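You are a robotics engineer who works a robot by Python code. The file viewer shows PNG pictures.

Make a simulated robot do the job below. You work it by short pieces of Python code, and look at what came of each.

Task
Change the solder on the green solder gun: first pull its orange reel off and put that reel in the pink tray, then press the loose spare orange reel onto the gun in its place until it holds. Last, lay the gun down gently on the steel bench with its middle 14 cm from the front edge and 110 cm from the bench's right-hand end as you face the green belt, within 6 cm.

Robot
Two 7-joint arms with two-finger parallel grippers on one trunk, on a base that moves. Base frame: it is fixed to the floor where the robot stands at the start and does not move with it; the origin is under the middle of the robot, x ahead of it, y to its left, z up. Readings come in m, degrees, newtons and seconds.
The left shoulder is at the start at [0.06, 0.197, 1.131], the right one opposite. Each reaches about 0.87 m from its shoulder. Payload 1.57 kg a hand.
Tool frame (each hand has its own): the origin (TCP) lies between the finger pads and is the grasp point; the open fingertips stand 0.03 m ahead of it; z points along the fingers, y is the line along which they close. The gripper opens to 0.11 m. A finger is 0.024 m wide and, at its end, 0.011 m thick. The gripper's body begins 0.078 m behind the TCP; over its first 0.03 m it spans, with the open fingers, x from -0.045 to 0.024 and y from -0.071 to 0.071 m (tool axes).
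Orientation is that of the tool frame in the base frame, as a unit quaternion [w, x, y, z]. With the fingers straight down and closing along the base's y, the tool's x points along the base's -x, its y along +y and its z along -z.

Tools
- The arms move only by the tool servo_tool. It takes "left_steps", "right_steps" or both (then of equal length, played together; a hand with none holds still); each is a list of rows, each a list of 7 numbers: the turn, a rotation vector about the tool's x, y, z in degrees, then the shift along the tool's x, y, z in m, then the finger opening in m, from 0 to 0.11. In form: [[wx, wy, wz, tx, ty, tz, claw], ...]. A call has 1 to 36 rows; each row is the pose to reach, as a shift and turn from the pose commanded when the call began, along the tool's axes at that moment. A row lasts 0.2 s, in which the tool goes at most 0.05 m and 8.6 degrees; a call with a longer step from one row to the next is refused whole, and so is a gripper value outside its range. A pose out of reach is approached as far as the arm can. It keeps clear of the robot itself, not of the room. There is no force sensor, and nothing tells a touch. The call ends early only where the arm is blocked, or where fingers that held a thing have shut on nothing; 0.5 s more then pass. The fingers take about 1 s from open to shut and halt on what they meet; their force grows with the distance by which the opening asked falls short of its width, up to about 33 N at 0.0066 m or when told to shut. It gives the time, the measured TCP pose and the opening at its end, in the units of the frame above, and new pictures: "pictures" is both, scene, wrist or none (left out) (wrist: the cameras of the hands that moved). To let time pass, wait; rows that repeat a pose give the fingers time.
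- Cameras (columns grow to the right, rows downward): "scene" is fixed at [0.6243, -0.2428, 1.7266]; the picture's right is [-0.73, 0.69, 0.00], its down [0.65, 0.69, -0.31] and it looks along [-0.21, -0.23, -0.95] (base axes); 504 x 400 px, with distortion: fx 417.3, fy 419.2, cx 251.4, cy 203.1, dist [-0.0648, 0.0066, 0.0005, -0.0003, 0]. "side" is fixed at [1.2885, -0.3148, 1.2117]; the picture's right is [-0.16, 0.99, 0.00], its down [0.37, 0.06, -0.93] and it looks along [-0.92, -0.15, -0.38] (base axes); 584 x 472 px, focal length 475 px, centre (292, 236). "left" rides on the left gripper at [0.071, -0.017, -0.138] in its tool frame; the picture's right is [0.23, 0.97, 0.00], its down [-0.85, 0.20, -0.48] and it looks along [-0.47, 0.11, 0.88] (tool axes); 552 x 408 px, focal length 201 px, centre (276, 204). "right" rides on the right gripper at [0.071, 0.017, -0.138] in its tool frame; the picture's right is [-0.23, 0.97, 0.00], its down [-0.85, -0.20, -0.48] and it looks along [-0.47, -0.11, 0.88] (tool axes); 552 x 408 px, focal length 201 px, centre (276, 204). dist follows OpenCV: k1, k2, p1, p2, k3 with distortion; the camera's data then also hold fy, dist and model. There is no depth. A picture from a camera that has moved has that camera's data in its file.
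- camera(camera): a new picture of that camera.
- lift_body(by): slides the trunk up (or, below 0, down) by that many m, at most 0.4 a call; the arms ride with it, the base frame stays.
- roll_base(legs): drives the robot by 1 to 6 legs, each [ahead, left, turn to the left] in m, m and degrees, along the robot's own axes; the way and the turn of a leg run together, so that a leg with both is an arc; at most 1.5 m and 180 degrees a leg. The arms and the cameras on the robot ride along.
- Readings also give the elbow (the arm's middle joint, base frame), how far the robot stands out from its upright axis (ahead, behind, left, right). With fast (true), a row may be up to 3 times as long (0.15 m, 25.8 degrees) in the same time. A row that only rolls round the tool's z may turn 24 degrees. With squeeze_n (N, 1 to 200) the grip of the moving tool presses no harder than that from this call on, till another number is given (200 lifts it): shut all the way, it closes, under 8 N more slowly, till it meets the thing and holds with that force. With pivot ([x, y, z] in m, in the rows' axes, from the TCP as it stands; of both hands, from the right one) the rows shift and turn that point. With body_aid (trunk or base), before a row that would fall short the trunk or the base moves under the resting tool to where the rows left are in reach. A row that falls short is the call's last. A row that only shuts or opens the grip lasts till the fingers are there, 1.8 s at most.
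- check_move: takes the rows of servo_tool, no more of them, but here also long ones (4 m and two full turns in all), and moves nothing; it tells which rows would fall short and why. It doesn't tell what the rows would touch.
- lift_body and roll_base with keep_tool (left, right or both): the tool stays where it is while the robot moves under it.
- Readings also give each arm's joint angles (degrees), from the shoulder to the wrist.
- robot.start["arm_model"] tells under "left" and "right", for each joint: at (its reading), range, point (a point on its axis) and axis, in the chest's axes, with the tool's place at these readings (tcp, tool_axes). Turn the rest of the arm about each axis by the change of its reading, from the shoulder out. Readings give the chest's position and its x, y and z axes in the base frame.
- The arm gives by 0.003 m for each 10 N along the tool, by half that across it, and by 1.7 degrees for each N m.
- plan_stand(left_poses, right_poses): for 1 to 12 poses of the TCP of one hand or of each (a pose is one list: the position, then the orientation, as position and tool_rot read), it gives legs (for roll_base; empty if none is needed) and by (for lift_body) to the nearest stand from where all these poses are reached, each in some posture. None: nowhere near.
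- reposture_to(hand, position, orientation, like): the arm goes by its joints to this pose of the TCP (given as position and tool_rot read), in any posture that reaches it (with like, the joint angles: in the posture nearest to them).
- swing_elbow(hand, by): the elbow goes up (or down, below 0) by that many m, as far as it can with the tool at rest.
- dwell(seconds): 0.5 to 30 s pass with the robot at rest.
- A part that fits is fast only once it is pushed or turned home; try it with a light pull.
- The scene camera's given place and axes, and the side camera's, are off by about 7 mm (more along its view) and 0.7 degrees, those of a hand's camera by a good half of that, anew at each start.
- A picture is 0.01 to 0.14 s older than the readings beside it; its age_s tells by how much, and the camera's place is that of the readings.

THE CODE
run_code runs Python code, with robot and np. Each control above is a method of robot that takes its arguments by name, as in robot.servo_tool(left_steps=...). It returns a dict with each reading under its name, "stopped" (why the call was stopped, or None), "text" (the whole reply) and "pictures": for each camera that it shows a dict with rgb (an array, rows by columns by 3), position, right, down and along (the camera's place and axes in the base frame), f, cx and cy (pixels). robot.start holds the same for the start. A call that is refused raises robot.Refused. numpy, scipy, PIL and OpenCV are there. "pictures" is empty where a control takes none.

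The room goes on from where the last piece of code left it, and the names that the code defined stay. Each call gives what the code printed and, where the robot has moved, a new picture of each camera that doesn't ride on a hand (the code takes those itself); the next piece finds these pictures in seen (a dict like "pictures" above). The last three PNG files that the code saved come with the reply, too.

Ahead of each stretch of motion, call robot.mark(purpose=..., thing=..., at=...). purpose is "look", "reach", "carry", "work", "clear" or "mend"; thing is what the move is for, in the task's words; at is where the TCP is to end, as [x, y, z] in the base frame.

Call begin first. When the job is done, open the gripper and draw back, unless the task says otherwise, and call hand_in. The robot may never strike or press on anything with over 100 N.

Request:
begin()

```text
The code runs in /workdir/runs/start0.
time_s: 0.0
left_position: [0.4488, -0.0411, 0.9822]
left_tool_rot: [0.0, 0.0, 1.0, 0.001]
left_width: 0.1101
left_joint angles: [-29.0, 29.8, 3.2, 97.0, -2.0, 53.3, 33.1]
left_elbow: [0.2224, 0.108, 1.3849]
right_position: [0.3324, -0.3992, 0.9536]
right_tool_rot: [-0.001, 0.001, 1.0, 0.001]
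right_width: 0.1102
right_joint angles: [37.9, 15.8, 1.5, 126.1, -0.6, 38.0, -36.0]
right_elbow: [0.1528, -0.2686, 1.4211]
trunk travel left (down, up): [-0.626, 0.364]
robot x, y, heading: [0.0011, -0.0001, -0.1]
stands out: [0.503, 0.291, 0.288, 0.47]
chest position: [0.0009, 0.0001, 1.1306]
chest axes: [[1.0, -0.0001, -0.0014], [0.0001, 1.0, 0.0004], [0.0014, -0.0004, 1.0]]
at 0 s; pictures: scene, side
```

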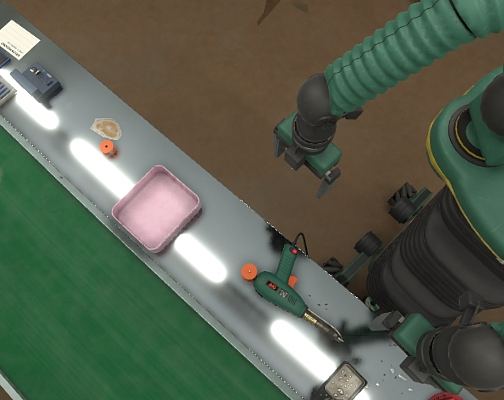

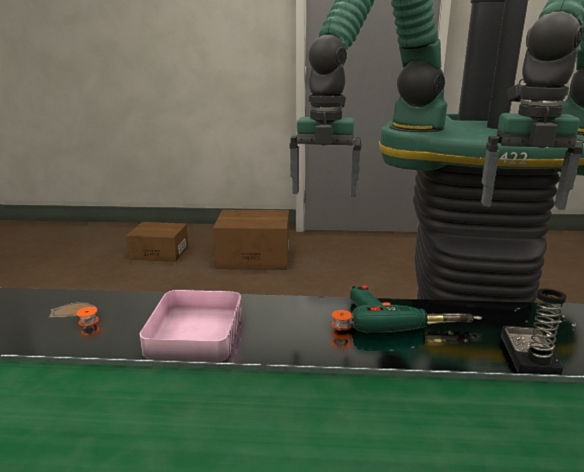

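```python
from PIL import Image
import cv2
print(robot.start.keys())
for k,v in robot.start.items():
    if k not in('pictures',): print(k, v)
P=robot.start['pictures']
for k,v in P.items():
    print(k,{a:b for a,b in v.items() if a!='rgb'})
def save(rgb,name,box=None,s=3):
    im=Image.fromarray(np.asarray(rgb).astype(np.uint8))
    if box: im=im.crop(box)
    im=im.resize((int(im.width*s),int(im.height*s)),Image.LANCZOS)
    im.save(name)
L=robot.camera(camera='left'); R=robot.camera(camera='right')
print(L.keys())
save(L['pictures']['left']['rgb'],'l.png',s=2)
save(R['pictures']['right']['rgb'],'r.png',s=2)
save(P['scene']['rgb'],'s.png',s=2.5)
```

```text
dict_keys(['stopped', 'text', 'time_s', 'left_position', 'left_tool_rot', 'left_width', 'left_joint angles', 'left_elbow', 'right_position', 'right_tool_rot', 'right_width', 'right_joint angles', 'right_elbow', 'trunk travel left (down, up)', 'robot x, y, heading', 'stands out', 'chest position', 'chest axes', 'pictures', 'arm_model'])
stopped None
text time_s: 0.0
left_position: [0.4488, -0.0411, 0.9822]
left_tool_rot: [0.0, 0.0, 1.0, 0.001]
left_width: 0.1101
left_joint angles: [-29.0, 29.8, 3.2, 97.0, -2.0, 53.3, 33.1]
left_elbow: [0.2224, 0.108, 1.3849]
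right_position: [0.3324, -0.3992, 0.9536]
right_tool_rot: [-0.001, 0.001, 1.0, 0.001]
right_width: 0.1102
right_joint angles: [37.9, 15.8, 1.5, 126.1, -0.6, 38.0, -36.0]
right_elbow: [0.1528, -0.2686, 1.4211]
trunk travel left (down, up): [-0.626, 0.364]
robot x, y, heading: [0.0011, -0.0001, -0.1]
stands out: [0.503, 0.291, 0.288, 0.47]
chest position: [0.0009, 0.0001, 1.1306]
chest axes: [[1.0, -0.0001, -0.0014], [0.0001, 1.0, 0.0004], [0.0014, -0.0004, 1.0]]
time_s 0.0
left_position [0.4488, -0.0411, 0.9822]
left_tool_rot [0.0, 0.0, 1.0, 0.001]
left_width 0.1101
left_joint angles [-29.0, 29.8, 3.2, 97.0, -2.0, 53.3, 33.1]
left_elbow [0.2224, 0.108, 1.3849]
right_position [0.3324, -0.3992, 0.9536]
right_tool_rot [-0.001, 0.001, 1.0, 0.001]
right_width 0.1102
right_joint angles [37.9, 15.8, 1.5, 126.1, -0.6, 38.0, -36.0]
right_elbow [0.1528, -0.2686, 1.4211]
trunk travel left (down, up) [-0.626, 0.364]
robot x, y, heading [0.0011, -0.0001, -0.1]
stands out [0.503, 0.291, 0.288, 0.47]
chest position [0.0009, 0.0001, 1.1306]
chest axes [[1.0, -0.0001, -0.0014], [0.0001, 1.0, 0.0004], [0.0014, -0.0004, 1.0]]
arm_model {'left': {'at': [-29.03, 29.75, 3.25, 97.02, -2.02, 53.27, 33.06], 'range': [[-129.0, 129.0], [-18.0, 155.0], [-147.0, 147.0], [2.0, 147.0], [-164.0, 164.0], [-115.0, 115.0], [-172.0, 172.0]], 'point': [[0.0586, 0.1976, -0.0993], [0.0584, 0.1976, 0.0007], [0.0988, 0.1752, 0.0817], [0.2188, 0.1063, 0.2531], [0.3038, 0.0525, 0.2225], [0.4453, -0.0396, 0.0969], [0.4455, -0.0396, 0.0269]], 'axis': [[-0.0014, 0.0004, 1.0], [0.4853, 0.8744, 0.0003], [-0.4327, 0.2404, -0.8689], [0.5275, 0.8491, -0.0277], [-0.6728, 0.4374, 0.5967], [0.5455, 0.8381, 0.0006], [-0.0018, 0.0005, 1.0]], 'slides': [False, False, False, False, False, False, False], 'tcp': [0.4458, -0.0397,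 -0.1461], 'tool_axes': [[-1.0, 0.0, -0.0018], [0.0, 1.0, -0.0005], [0.0018, -0.0005, -1.0]]}, 'right': {'at': [37.91, 15.85, 1.5, 126.1, -0.63, 38.05, -35.96], 'range': [[-129.0, 129.0], [-18.0, 155.0], [-147.0, 147.0], [2.0, 147.0], [-164.0, 164.0], [-115.0, 115.0], [-172.0, 172.0]], 'point': [[0.0586, -0.1968, -0.0991], [0.0584, -0.1967, 0.0009], [0.0784, -0.2123, 0.0906], [0.1525, -0.269, 0.2902], [0.2243, -0.3215, 0.2342], [0.3296, -0.3977, 0.0688], [0.3297, -0.3977, -0.0012]], 'axis': [[0.0014, -0.0004, -1.0], [0.6144, 0.789, 0.0005], [0.2141, -0.1674, 0.9624], [0.5942, 0.8043, 0.0077], [0.5003, -0.3621, -0.7865], [0.5873, 0.8094, 0.0009], [0.0018, -0.0002, -1.0]], 'slides': [False, False, False, False, False, False, False], 'tcp': [0.33, -0.3978, -0.1742], 'tool_axes': [[-1.0, 0.0001, -0.0018], [0.0001, 1.0, -0.0002], [0.0018, -0.0002, -1.0]]}}
scene {'position': array([ 0.6243, -0.2428,  1.7266]), 'right': array([-0.7261,  0.6876,  0.    ]), 'down': array([ 0.6531,  0.6898, -0.3125]), 'along': array([-0.2149, -0.2269, -0.9499]), 'f': 417.3, 'cx': 251.4, 'cy': 203.1, 'fy': 419.2, 'dist': array([-0.0648,  0.0066,  0.0005, -0.0003,  0.    ]), 'model': 'radial', 'age_s': 0.048}
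right {'position': array([ 0.2609, -0.3831,  1.0919]), 'right': array([0.2282, 0.9736, 0.0016]), 'down': array([ 0.8558, -0.2012,  0.4766]), 'along': array([ 0.4644, -0.1074, -0.8792]), 'f': 200.6, 'cx': 276.0, 'cy': 204.0, 'age_s': 0.049}
left {'position': array([ 0.3777, -0.0566,  1.1201]), 'right': array([-2.264e-01,  9.741e-01,  4.000e-04]), 'down': array([0.8562, 0.1988, 0.4769]), 'along': array([ 0.4644,  0.1083, -0.879 ]), 'f': 200.6, 'cx': 276.0, 'cy': 204.0, 'age_s': 0.025}
side {'position': array([ 1.2885, -0.3148,  1.2117]), 'right': array([-0.1588,  0.9873,  0.    ]), 'down': array([ 0.3709,  0.0597, -0.9267]), 'along': array([-0.915 , -0.1472, -0.3757]), 'f': 475.4, 'cx': 292.0, 'cy': 236.0, 'age_s': 0.042}
dict_keys(['stopped', 'text', 'taken', 'pictures'])
at 0 s; pictures: l.png, r.png, s.png
```

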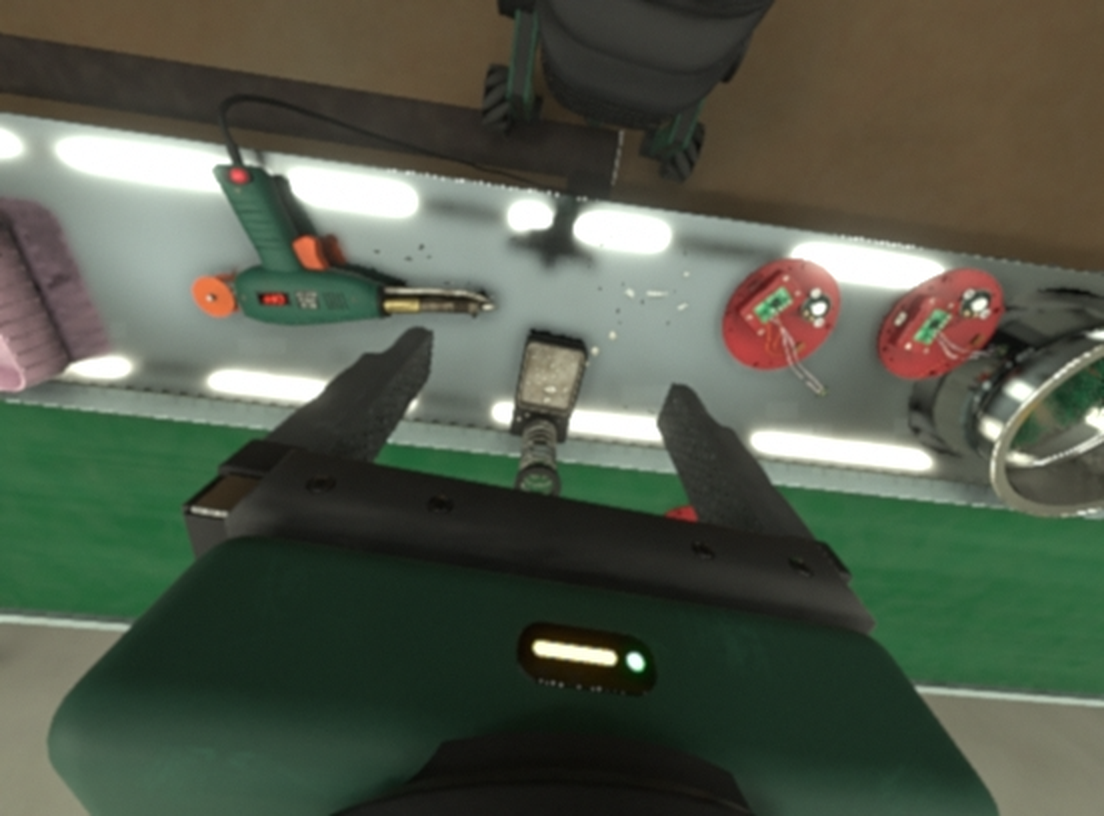

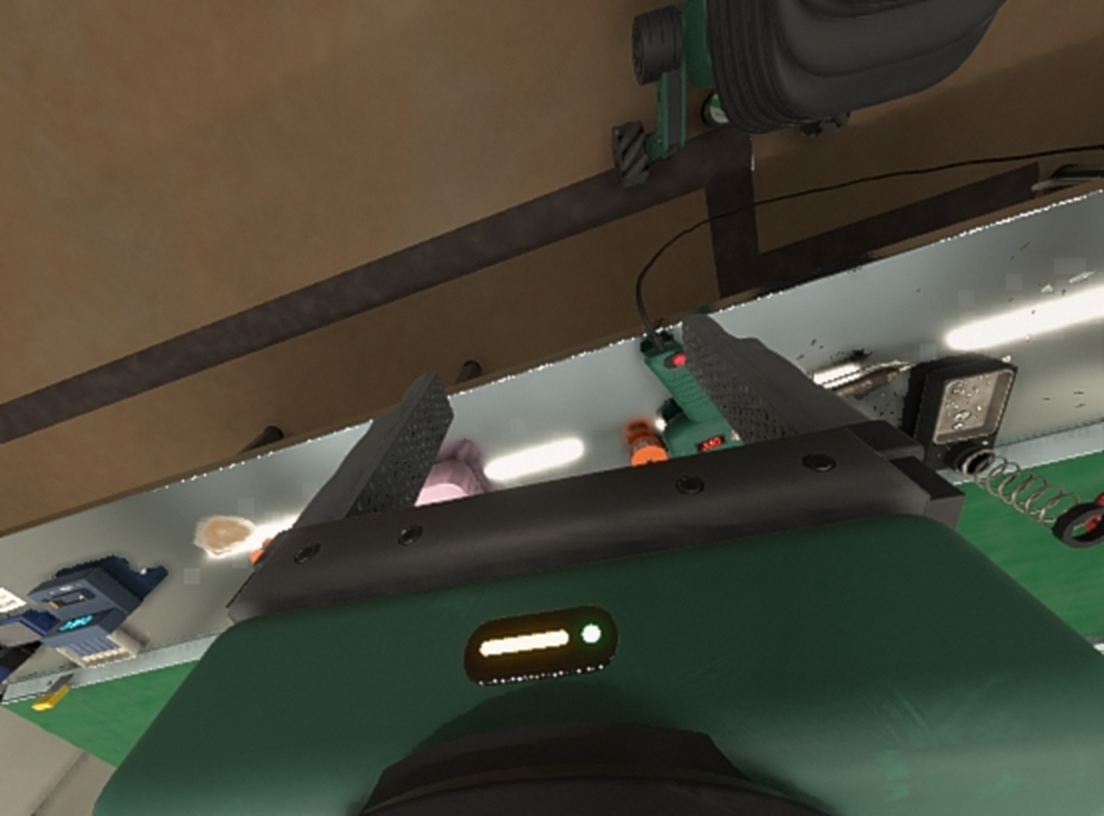

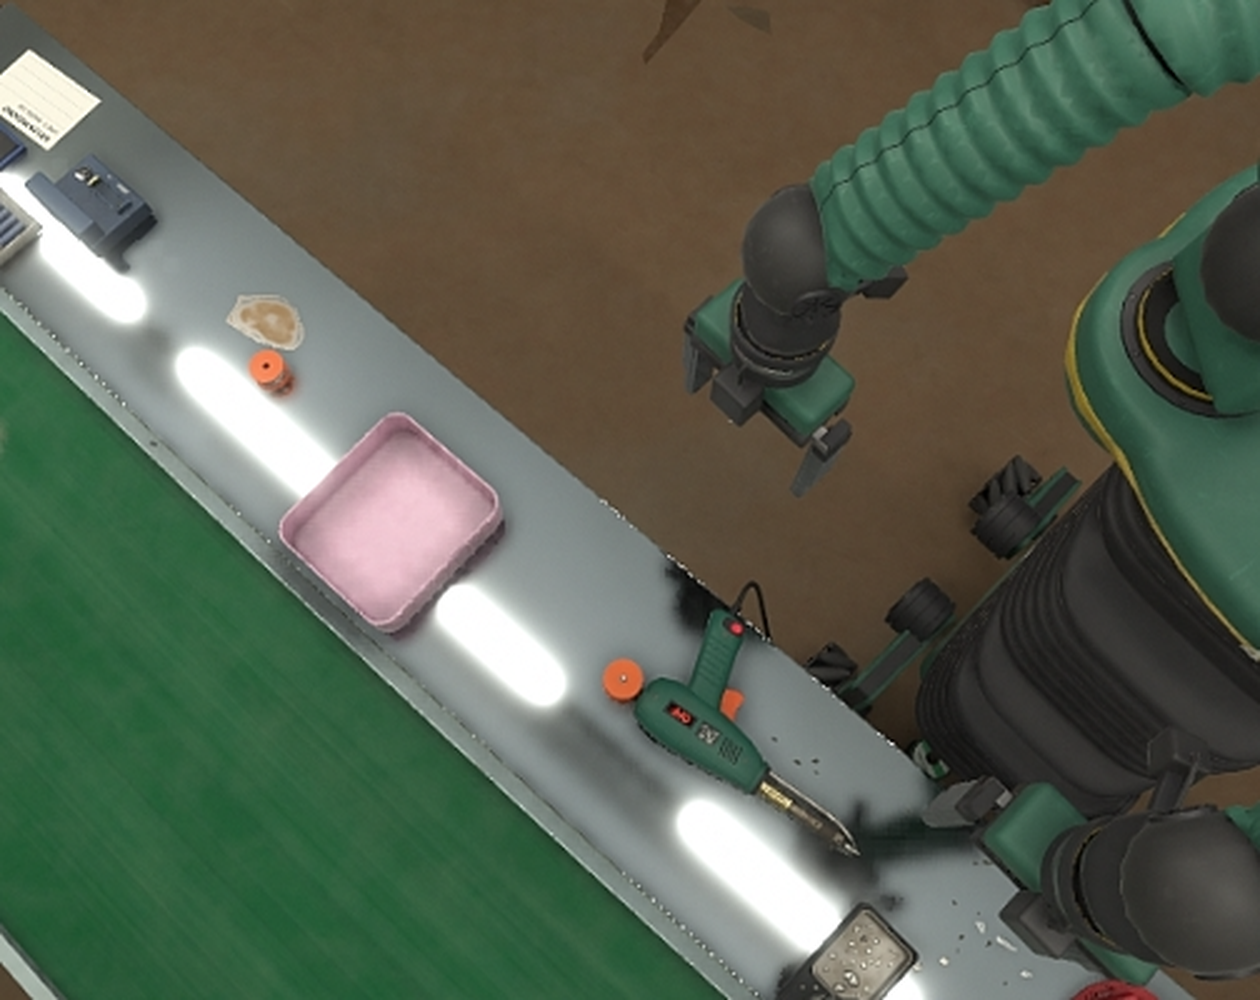

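```python
from scipy.spatial.transform import Rotation as Rot
def ray(c,u,v):
    f=c['f']; fy=c.get('fy',f)
    if 'dist' in c:
        K=np.array([[f,0,c['cx']],[0,fy,c['cy']],[0,0,1.]])
        x,y=cv2.undistortPoints(np.array([[[u,v]]],float),K,np.array(c['dist']))[0,0]
    else:
        x,y=(u-c['cx'])/f,(v-c['cy'])/fy
    d=np.array(c['right'])*x+np.array(c['down'])*y+np.array(c['along'])
    return np.array(c['position']),d/np.linalg.norm(d)
def onz(c,u,v,z):
    o,d=ray(c,u,v); return o+d*(z-o[2])/d[2]
def tri(obs):
    A=np.zeros((3,3));b=np.zeros(3);rs=[]
    for c,u,v in obs:
        o,d=ray(c,u,v);M=np.eye(3)-np.outer(d,d);A+=M;b+=M@o;rs.append((o,M))
    p=np.linalg.solve(A,b)
    return p,[round(float(np.linalg.norm(M@(p-o))),4) for o,M in rs]
def proj(c,p):
    q=np.array(p,float)-c['position'];z=q@c['along'];x=q@c['right']/z;y=q@c['down']/z
    f=c['f']; fy=c.get('fy',f)
    if 'dist' in c:
        k1,k2,p1,p2,k3=c['dist'];r2=x*x+y*y;g=1+k1*r2+k2*r2*r2+k3*r2**3
        x,y=x*g+2*p1*x*y+p2*(r2+2*x*x),y*g+p1*(r2+2*y*y)+2*p2*x*y
    return np.array([c['cx']+f*x,c['cy']+fy*y])
from PIL import ImageDraw
def zoom(c,name,box,s=8,grid=10,pts=None):
    im=Image.fromarray(np.asarray(c['rgb']).astype(np.uint8)).crop(box)
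    im=im.resize((im.width*s,im.height*s),Image.BICUBIC)
    d=ImageDraw.Draw(im)
    if grid:
        for u in range((box[0]//grid+1)*grid,box[2],grid):
            x=(u-box[0]+.5)*s; d.line([(x,0),(x,8)],fill=(255,255,0)); d.text((x+2,8),str(u),fill=(255,255,0))
        for v in range((box[1]//grid+1)*grid,box[3],grid):
            y=(v-box[1]+.5)*s; d.line([(0,y),(8,y)],fill=(255,255,0)); d.text((10,y-4),str(v),fill=(255,255,0))
    if pts is not None:
        for p in pts:
            u,v=proj(c,p); x=(u-box[0]+.5)*s;y=(v-box[1]+.5)*s
            d.ellipse([x-2,y-2,x+2,y+2],fill=(0,255,255))
    im.save(name)
np.set_printoptions(precision=4,suppress=True)
P0=dict(P); P0['left']=L['pictures']['left'];P0['right']=R['pictures']['right']
zoom(P0['scene'],'a.png',(230,225,360,355),8)
zoom(P0['side'],'b.png',(320,270,500,370),7)
zoom(P0['left'],'c.png',(85,60,260,180),7)
```

```text
at 0 s; pictures: a.png, b.png, c.png
```

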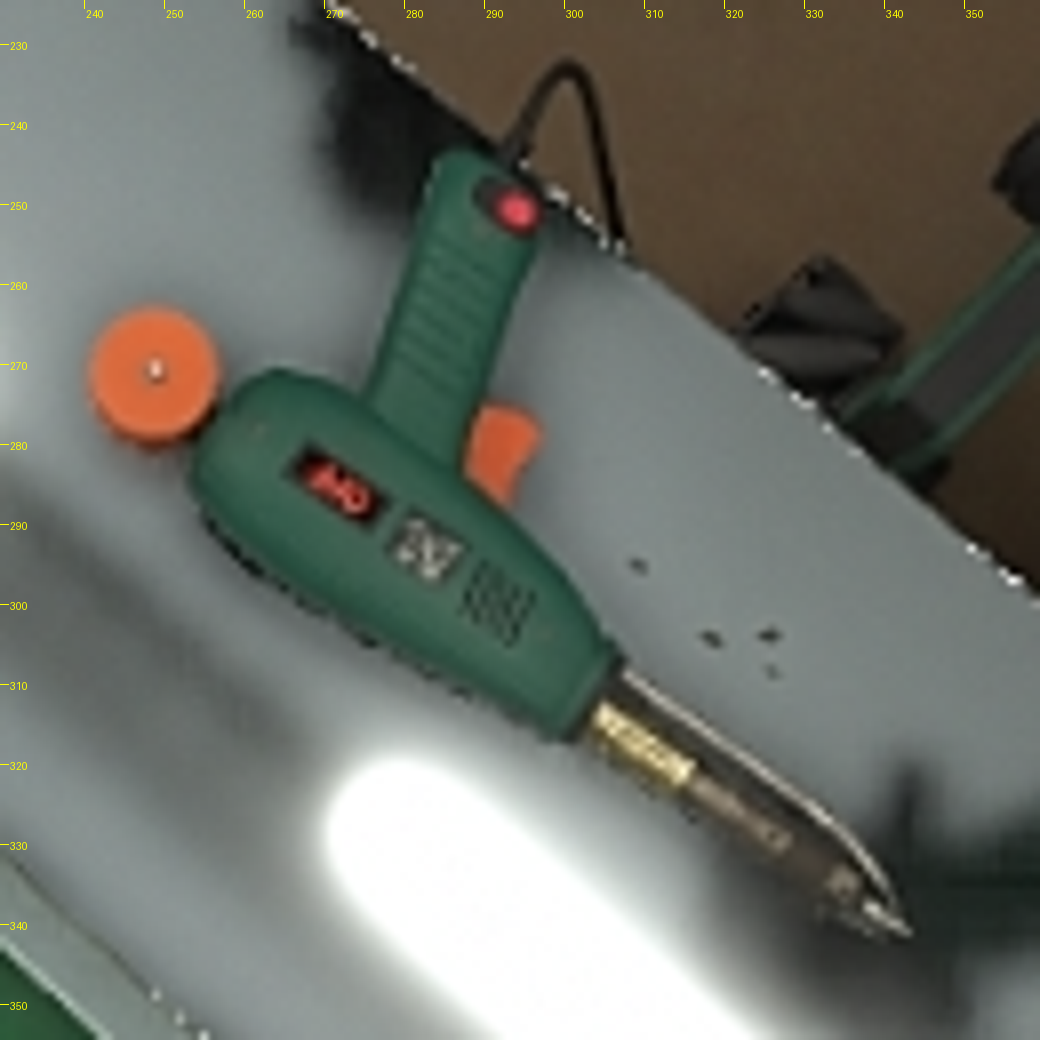

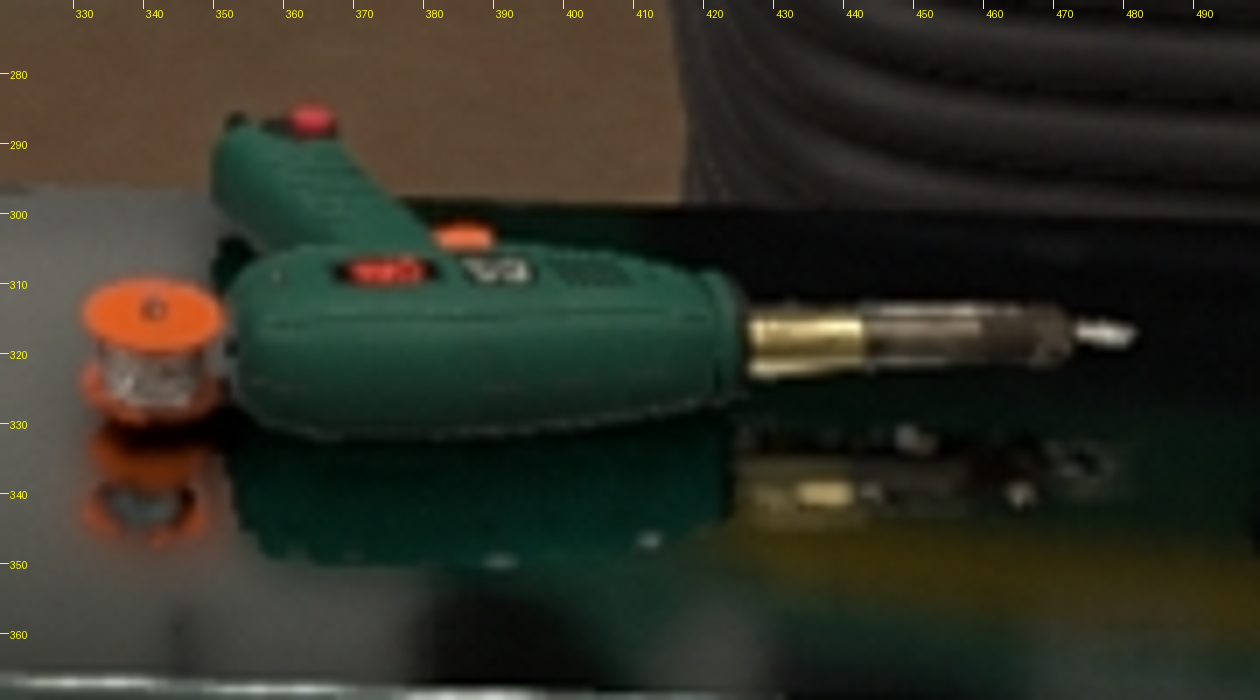

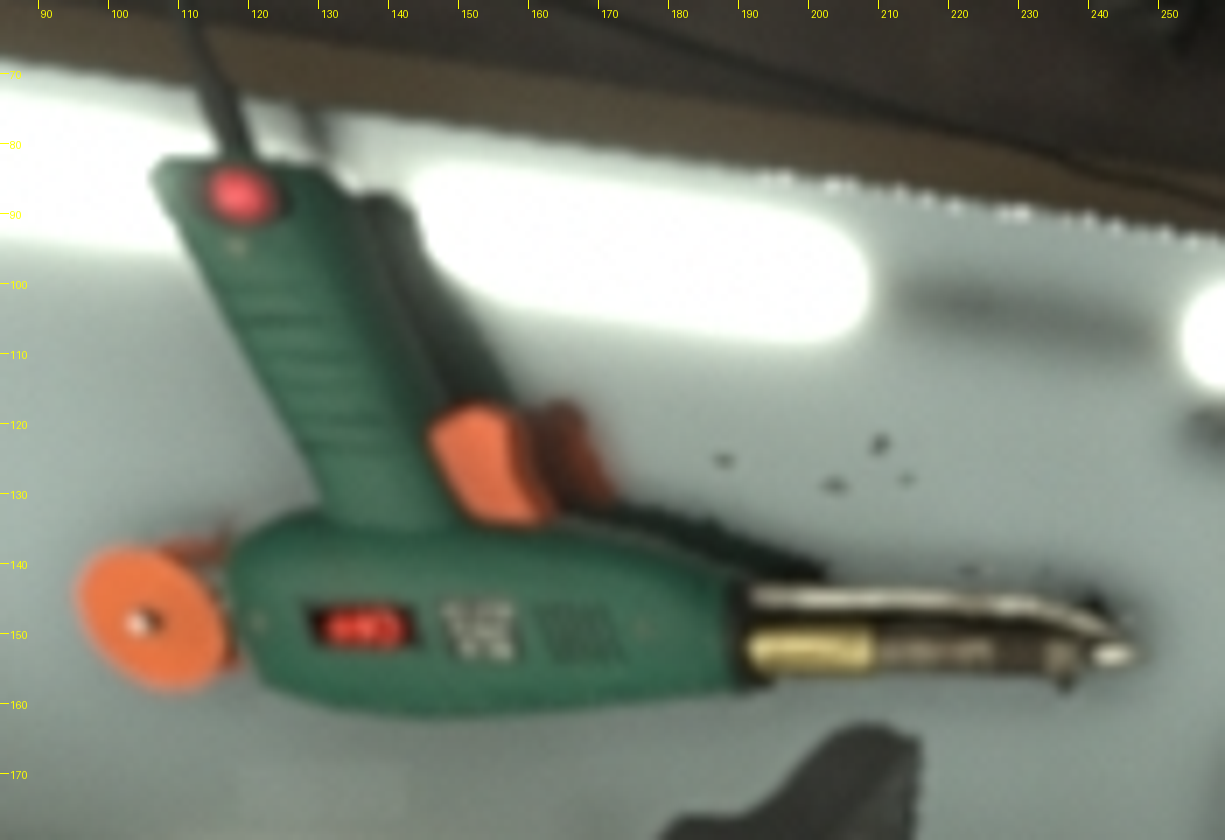

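```python
S,D,Lc,Rc=P0['scene'],P0['side'],P0['left'],P0['right']
print('pin',tri([(S,249,270.7),(D,341.5,313.7),(Lc,105,148.3)]))
print('pin SD',tri([(S,249,270.7),(D,341.5,313.7)]))
print('pin LD',tri([(Lc,105,148.3),(D,341.5,313.7)]))
print('pin SL',tri([(Lc,105,148.3),(S,249,270.7)]))
print('led',tri([(S,294,250.7),(D,364,286.5),(Lc,118.3,87),(Rc,339.5,179.5)]))
print('tip',tri([(S,343,341),(D,481.5,317.3),(Lc,246.5,153)]))
print('disp',tri([(S,271.8,285.2),(D,374.5,308.2),(Lc,136.3,149.2)]))
print('qr',tri([(S,282.7,292.8),(D,391,308.2),(Lc,153.3,149.5)]))
zoom(S,'a.png',(80,105,215,260),7)
zoom(D,'b.png',(40,275,260,375),6)
zoom(Rc,'c.png',(0,230,160,408),6)
```

```text
pin (array([ 0.5267, -0.3491,  0.7496]), [0.0114, 0.0041, 0.0086])
pin SD (array([ 0.5217, -0.3524,  0.7486]), [0.0072, 0.0072])
pin LD (array([ 0.5305, -0.343 ,  0.7512]), [0.0025, 0.0025])
pin SL (array([ 0.5281, -0.3544,  0.7415]), [0.0094, 0.0094])
led (array([ 0.4176, -0.3078,  0.7535]), [0.0132, 0.0016, 0.0077, 0.0061])
tip (array([ 0.4802, -0.0918,  0.741 ]), [0.0078, 0.0036, 0.0045])
disp (array([ 0.5123, -0.2885,  0.7581]), [0.0108, 0.003, 0.0089])
qr (array([ 0.5061, -0.2587,  0.7577]), [0.0111, 0.0033, 0.0086])
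at 0 s; pictures: a.png, b.png, c.png
```

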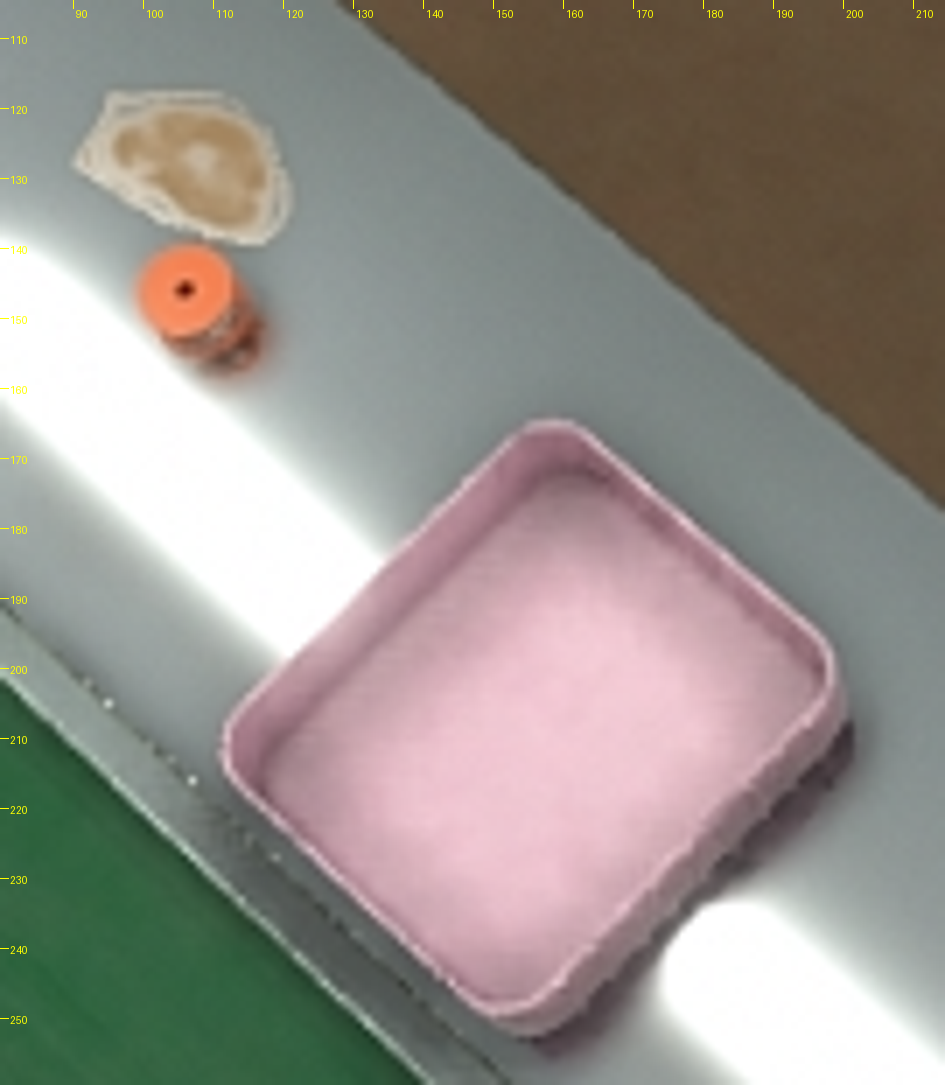

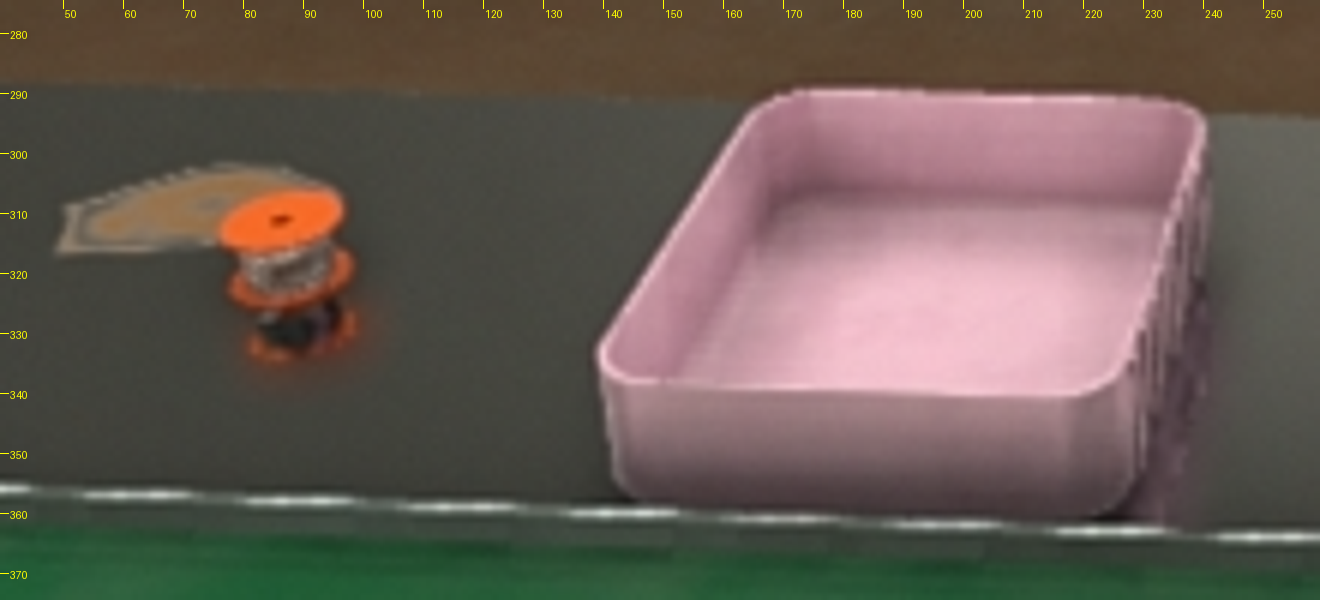

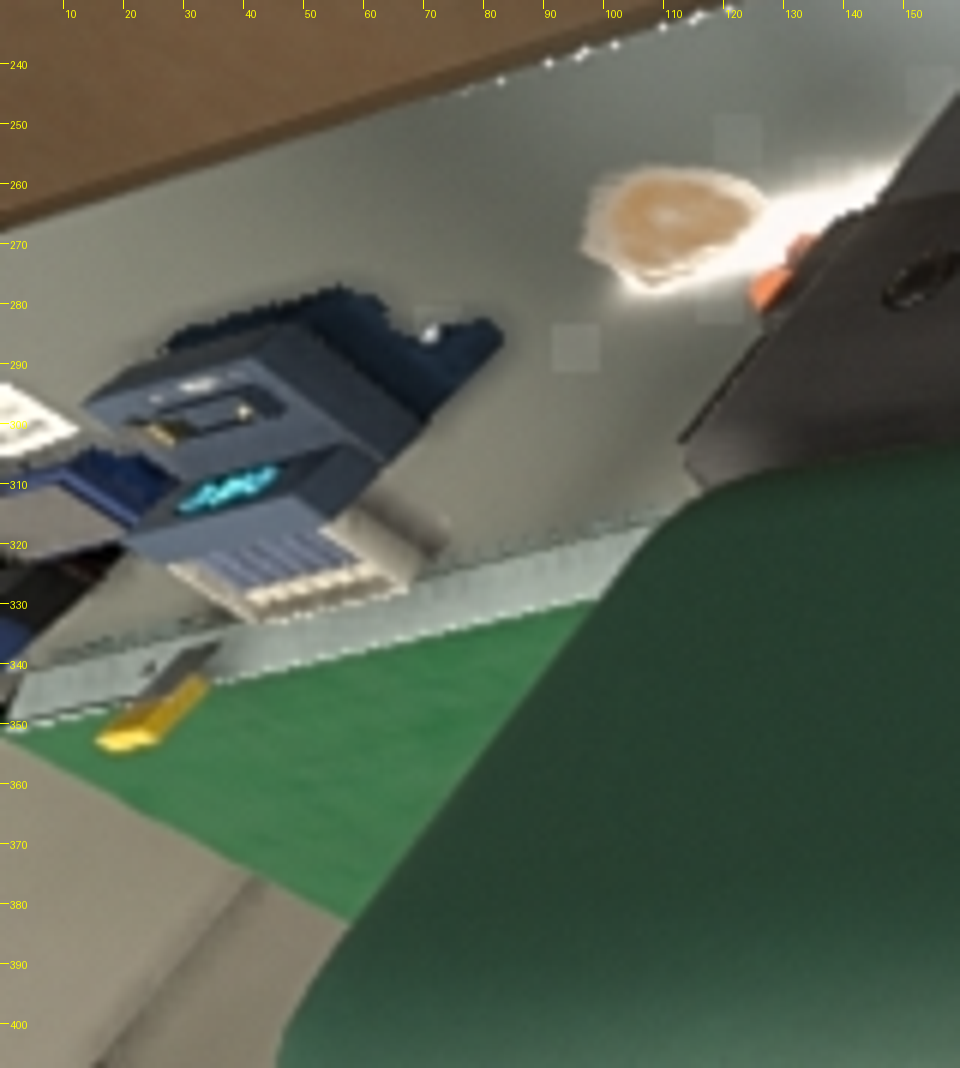

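```python
print('spare',tri([(S,106,145.8),(D,86.3,311.2)]))
print('stain',tri([(S,108.5,127),(D,74,308.5),(Rc,110.5,265.5)]))
print('specks',tri([(S,309.4,295.2),(Lc,188,125.4)]),tri([(S,318.4,304.3),(Lc,203.8,129)]),tri([(S,325.7,303.9),(Lc,210.3,123)]))
for z in (0.71,0.72):
    print(z)
    print('front edge S',[onz(S,u,v,z) for u,v in [(128,105),(214,177),(272,226),(356,297),(14,3)]])
    print('front edge D',[onz(D,u,v,z) for u,v in [(50,288.5),(250,293.5),(330,296),(490,301.5)]])
    print('front edge L',[onz(Lc,u,v,z) for u,v in [(90,68.5),(195,84.5),(255,93)]])
    print('front edge R',[onz(Rc,u,v,z) for u,v in [(0,268),(96,239),(550,95)]])
    print('belt end R',[onz(Rc,u,v,z) for u,v in [(0,352),(57,383),(3,341.5)]])
print('tray',[onz(S,u,v,0.755) for u,v in [(158,162),(202,200),(152,253),(108,211)]])
print('tray D',[onz(D,u,v,0.755) for u,v in [(168,289.5),(242,291),(225,341),(136,338)]])
zoom(Rc,'c.png',(280,120,552,290),4)
zoom(D,'b.png',(270,80,584,230),4)
zoom(S,'a.png',(0,0,130,140),7)
```

```text
spare (array([ 0.5672, -0.8443,  0.7373]), [0.012, 0.012])
stain (array([ 0.5335, -0.8913,  0.7177]), [0.0166, 0.0086, 0.0096])
specks (array([ 0.4592, -0.2154,  0.711 ]), [0.0089, 0.0089]) (array([ 0.4588, -0.1854,  0.7128]), [0.0089, 0.0089]) (array([ 0.4453, -0.174 ,  0.7121]), [0.0088, 0.0088])
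0.71
front edge S [array([ 0.4473, -0.9334,  0.71  ]), array([ 0.4162, -0.6051,  0.71  ]), array([ 0.3982, -0.406 ,  0.71  ]), array([ 0.3743, -0.1408,  0.71  ]), array([ 0.4835, -1.489 ,  0.71  ])]
front edge D [array([ 0.456 , -0.9898,  0.71  ]), array([ 0.408 , -0.5485,  0.71  ]), array([ 0.3915, -0.3767,  0.71  ]), array([ 0.3616, -0.0435,  0.71  ])]
front edge L [array([ 0.4105, -0.3738,  0.71  ]), array([ 0.3938, -0.1988,  0.71  ]), array([ 0.3828, -0.0938,  0.71  ])]
front edge R [array([ 0.4826, -1.1744,  0.71  ]), array([ 0.4567, -0.8697,  0.71  ]), array([0.3655, 0.0646, 0.71  ])]
belt end R [array([ 0.8245, -1.5332,  0.71  ]), array([ 1.0813, -1.5144,  0.71  ]), array([ 0.7707, -1.4642,  0.71  ])]
0.72
front edge S [array([ 0.4491, -0.9266,  0.72  ]), array([ 0.4182, -0.6015,  0.72  ]), array([ 0.4004, -0.4044,  0.72  ]), array([ 0.3768, -0.1418,  0.72  ]), array([ 0.4849, -1.4767,  0.72  ])]
front edge D [array([ 0.4726, -0.9764,  0.72  ]), array([ 0.4255, -0.5438,  0.72  ]), array([ 0.4093, -0.3754,  0.72  ]), array([ 0.38  , -0.0489,  0.72  ])]
front edge L [array([ 0.4097, -0.366 ,  0.72  ]), array([ 0.3934, -0.1954,  0.72  ]), array([ 0.3827, -0.0929,  0.72  ])]
front edge R [array([ 0.4768, -1.1536,  0.72  ]), array([ 0.4516, -0.857 ,  0.72  ]), array([0.3627, 0.0529, 0.72  ])]
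belt end R [array([ 0.8097, -1.5031,  0.72  ]), array([ 1.0599, -1.4848,  0.72  ]), array([ 0.7573, -1.4359,  0.72  ])]
tray [array([ 0.5016, -0.7177,  0.755 ]), array([ 0.4872, -0.5642,  0.755 ]), array([ 0.6606, -0.5468,  0.755 ]), array([ 0.6739, -0.7021,  0.755 ])]
tray D [array([ 0.497 , -0.6935,  0.755 ]), array([ 0.4795, -0.5457,  0.755 ]), array([ 0.6506, -0.5297,  0.755 ]), array([ 0.6658, -0.6792,  0.755 ])]
at 0 s; pictures: c.png, b.png, a.png
```

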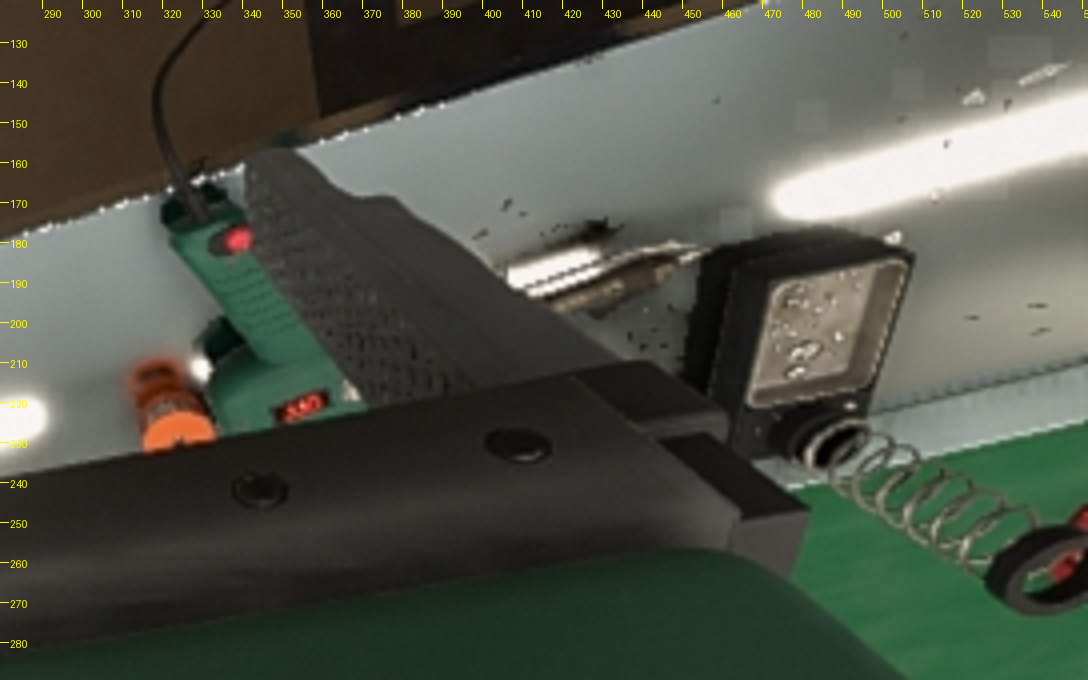

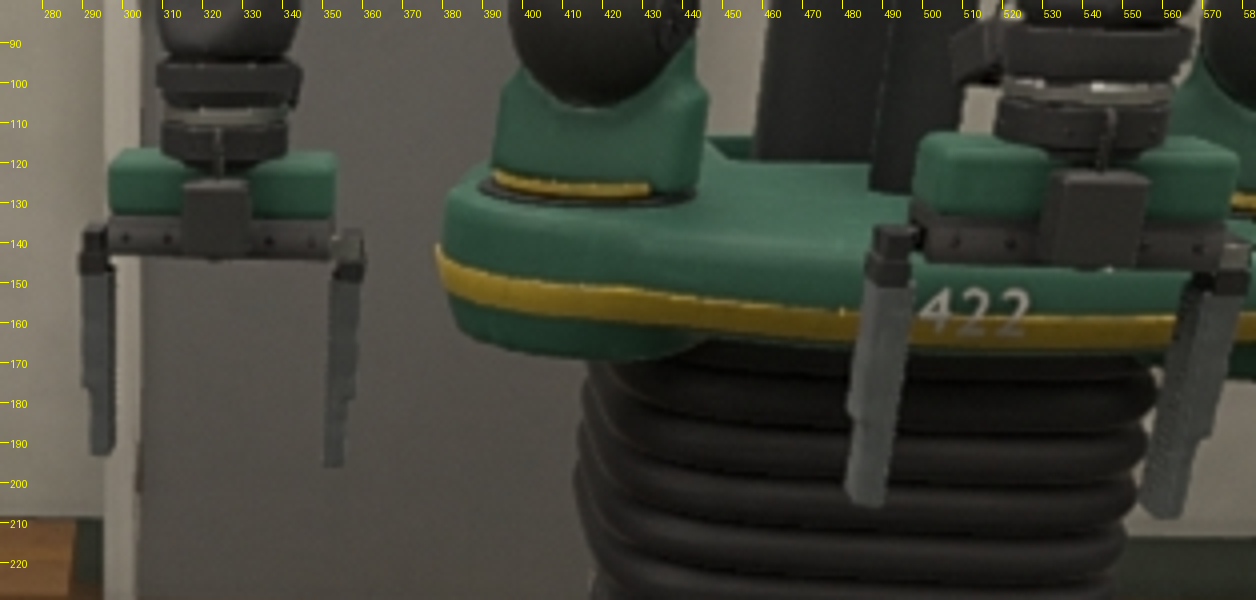

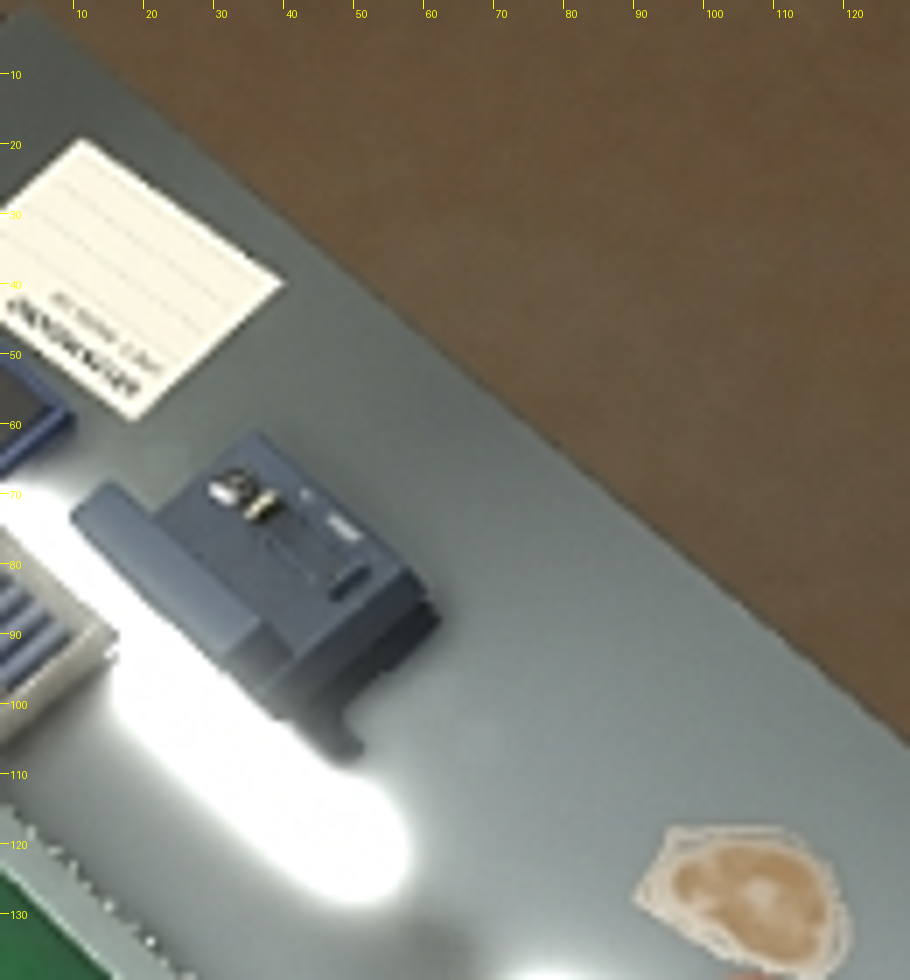

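```python
zoom(S,'a.png',(0,0,30,30),30,grid=5)
print('corner',onz(S,3.5,0.3,0.711))
for nm,(u,v),z in [('h rear top',(131,131),.74),('h rear bot',(109,90),.74),('h front top',(146,120),.735),('h front bot',(133,86),.735),('trig a',(146,121),.745),('trig b',(157,118),.745),('trig c',(163,133),.74),('led',(118.3,87),.755),('pin',(105,148.3),.751),('tip',(246.5,153),.735),('body far',(145,162),.735),('body rear',(117.5,147),.74),('nose',(189,150),.74)]:
    print(nm,onz(Lc,u,v,z))
def quat(Rm):
    q=Rot.from_matrix(Rm).as_quat(); return [q[3],q[0],q[1],q[2]]
def mat(q): return Rot.from_quat([q[1],q[2],q[3],q[0]]).as_matrix()
R0=np.diag([-1.,1,-1])
def Rz(d): return Rot.from_euler('z',d,degrees=True).as_matrix()
def Ry(d): return Rot.from_euler('y',d,degrees=True).as_matrix()
RR=Rz(100.8)@R0
RL=Rz(22)@Ry(-35)@R0
print(RL)
rp=[[0.53,-0.343,0.755]+quat(RR),[0.53,-0.343,0.83]+quat(RR),[0.575,-0.62,0.75]+quat(RR),[0.57,-0.84,0.743]+quat(RR)]
lp=[[0.445,-0.293,0.745]+quat(RL),[0.48,-0.46,0.745]+quat(RL),[0.48,-0.46,0.78]+quat(RL)]
print(robot.plan_stand(left_poses=[list(map(float,p)) for p in lp],right_poses=[list(map(float,p)) for p in rp])['text'])
print('floor marks',onz(S,265,15,0),onz(S,300,8,0))
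print('legs',onz(Rc,236,183,0),onz(Rc,137,216,0), 'wheel',onz(Rc,316,90,0.05))
```

```text
corner [ 0.5023 -1.523   0.711 ]
h rear top [ 0.492  -0.2978  0.74  ]
h rear bot [ 0.4327 -0.3261  0.74  ]
h front top [ 0.4679 -0.273   0.735 ]
h front bot [ 0.4183 -0.29    0.735 ]
trig a [ 0.4672 -0.2675  0.745 ]
trig b [ 0.4579 -0.2486  0.745 ]
trig c [ 0.4825 -0.2419  0.74  ]
led [ 0.4228 -0.3006  0.755 ]
pin [ 0.5308 -0.3402  0.751 ]
tip [ 0.4855 -0.0895  0.735 ]
body far [ 0.548  -0.2806  0.735 ]
body rear [ 0.5275 -0.3255  0.74  ]
nose [ 0.503  -0.1953  0.74  ]
[[-0.7595 -0.3746  0.5318]
 [-0.3069  0.9272  0.2149]
 [-0.5736  0.     -0.8192]]
legs: [[0.0, -0.525, 0.0], [0.0, 0.0, 30.0]]
by: -0.1
floor marks [-0.5218 -1.3502  0.    ] [-0.6881 -1.2582  0.    ]
legs [ 0.6478 -0.7126  0.    ] [ 0.7191 -1.401   0.    ] wheel [ 0.2822 -0.2009  0.05  ]
at 0 s; pictures: scene, side, a.png
```

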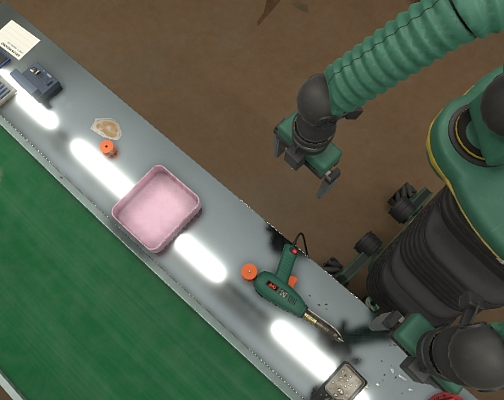

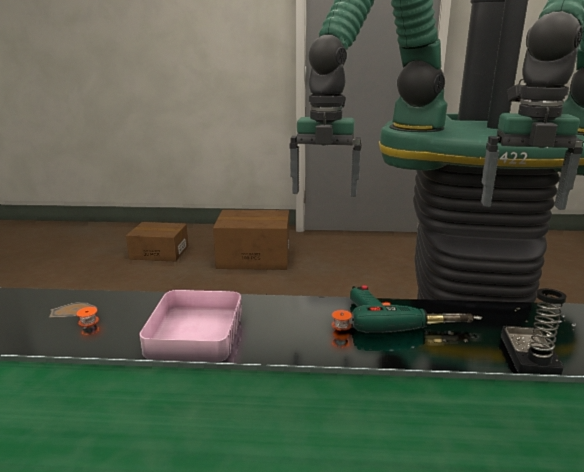

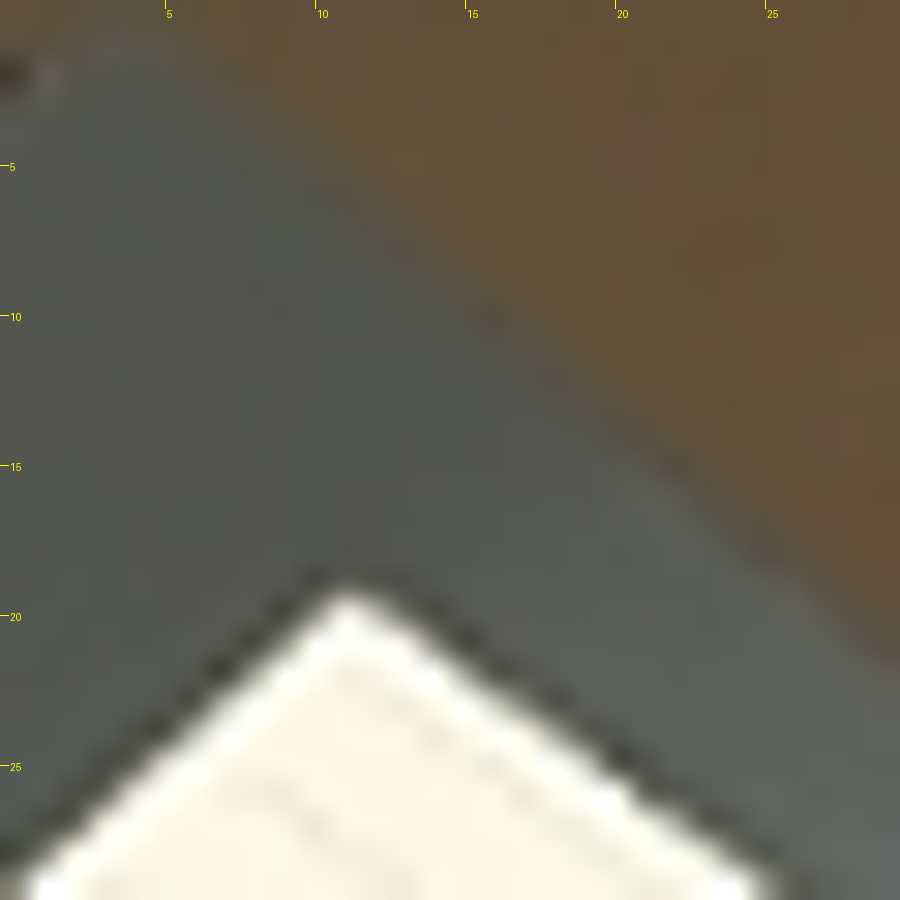

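```python
RL=Rz(23)@Ry(-30)@R0
rP=[([0.53,-0.343,0.755],RR),([0.53,-0.343,0.83],RR),([0.575,-0.62,0.75],RR),([0.57,-0.835,0.743],RR),([0.57,-0.835,0.83],RR)]
lP=[([0.445,-0.298,0.745],RL),([0.49,-0.44,0.745],RL),([0.49,-0.44,0.78],RL)]
def rel(ps,b,turn=0):
    Q=Rz(-turn)
    return [[float(x) for x in list(Q@(np.array(p)-np.array(b)))+quat(Q@Rm)] for p,Rm in ps]
for b,t in [((0,-0.45,0),0),((0.03,-0.45,0),0),((0.04,-0.48,0),5.5),((0.05,-0.42,0),5.5),((0.03,-0.45,-0.1),0),((0.06,-0.52,0),5.5),((0.06,-0.45,0),0)]:
    print(b,t,'L:',robot.plan_stand(left_poses=rel(lP,b,t))['text'].replace('\n',' '),' R:',robot.plan_stand(right_poses=rel(rP,b,t))['text'].replace('\n',' '))
```

```text
(0, -0.45, 0) 0 L: legs: [] by: 0.0  R: legs: [[0.0, 0.0, 30.0]] by: 0.0
(0.03, -0.45, 0) 0 L: legs: [] by: 0.0  R: legs: [[0.15, 0.075, 0.0]] by: 0.0
(0.04, -0.48, 0) 5.5 L: legs: [] by: 0.0  R: legs: [[0.0, 0.0, 30.0]] by: 0.0
(0.05, -0.42, 0) 5.5 L: legs: [] by: 0.0  R: legs: [[0.15, 0.0, 0.0]] by: -0.1
(0.03, -0.45, -0.1) 0 L: legs: [] by: 0.0  R: legs: [[0.15, 0.075, 0.0]] by: 0.0
(0.06, -0.52, 0) 5.5 L: legs: [] by: 0.0  R: legs: [[0.15, 0.075, 0.0]] by: 0.0
(0.06, -0.45, 0) 0 L: legs: [] by: 0.0  R: legs: [[0.15, 0.0, 0.0]] by: 0.0
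at 0 s; pictures: scene, side
```

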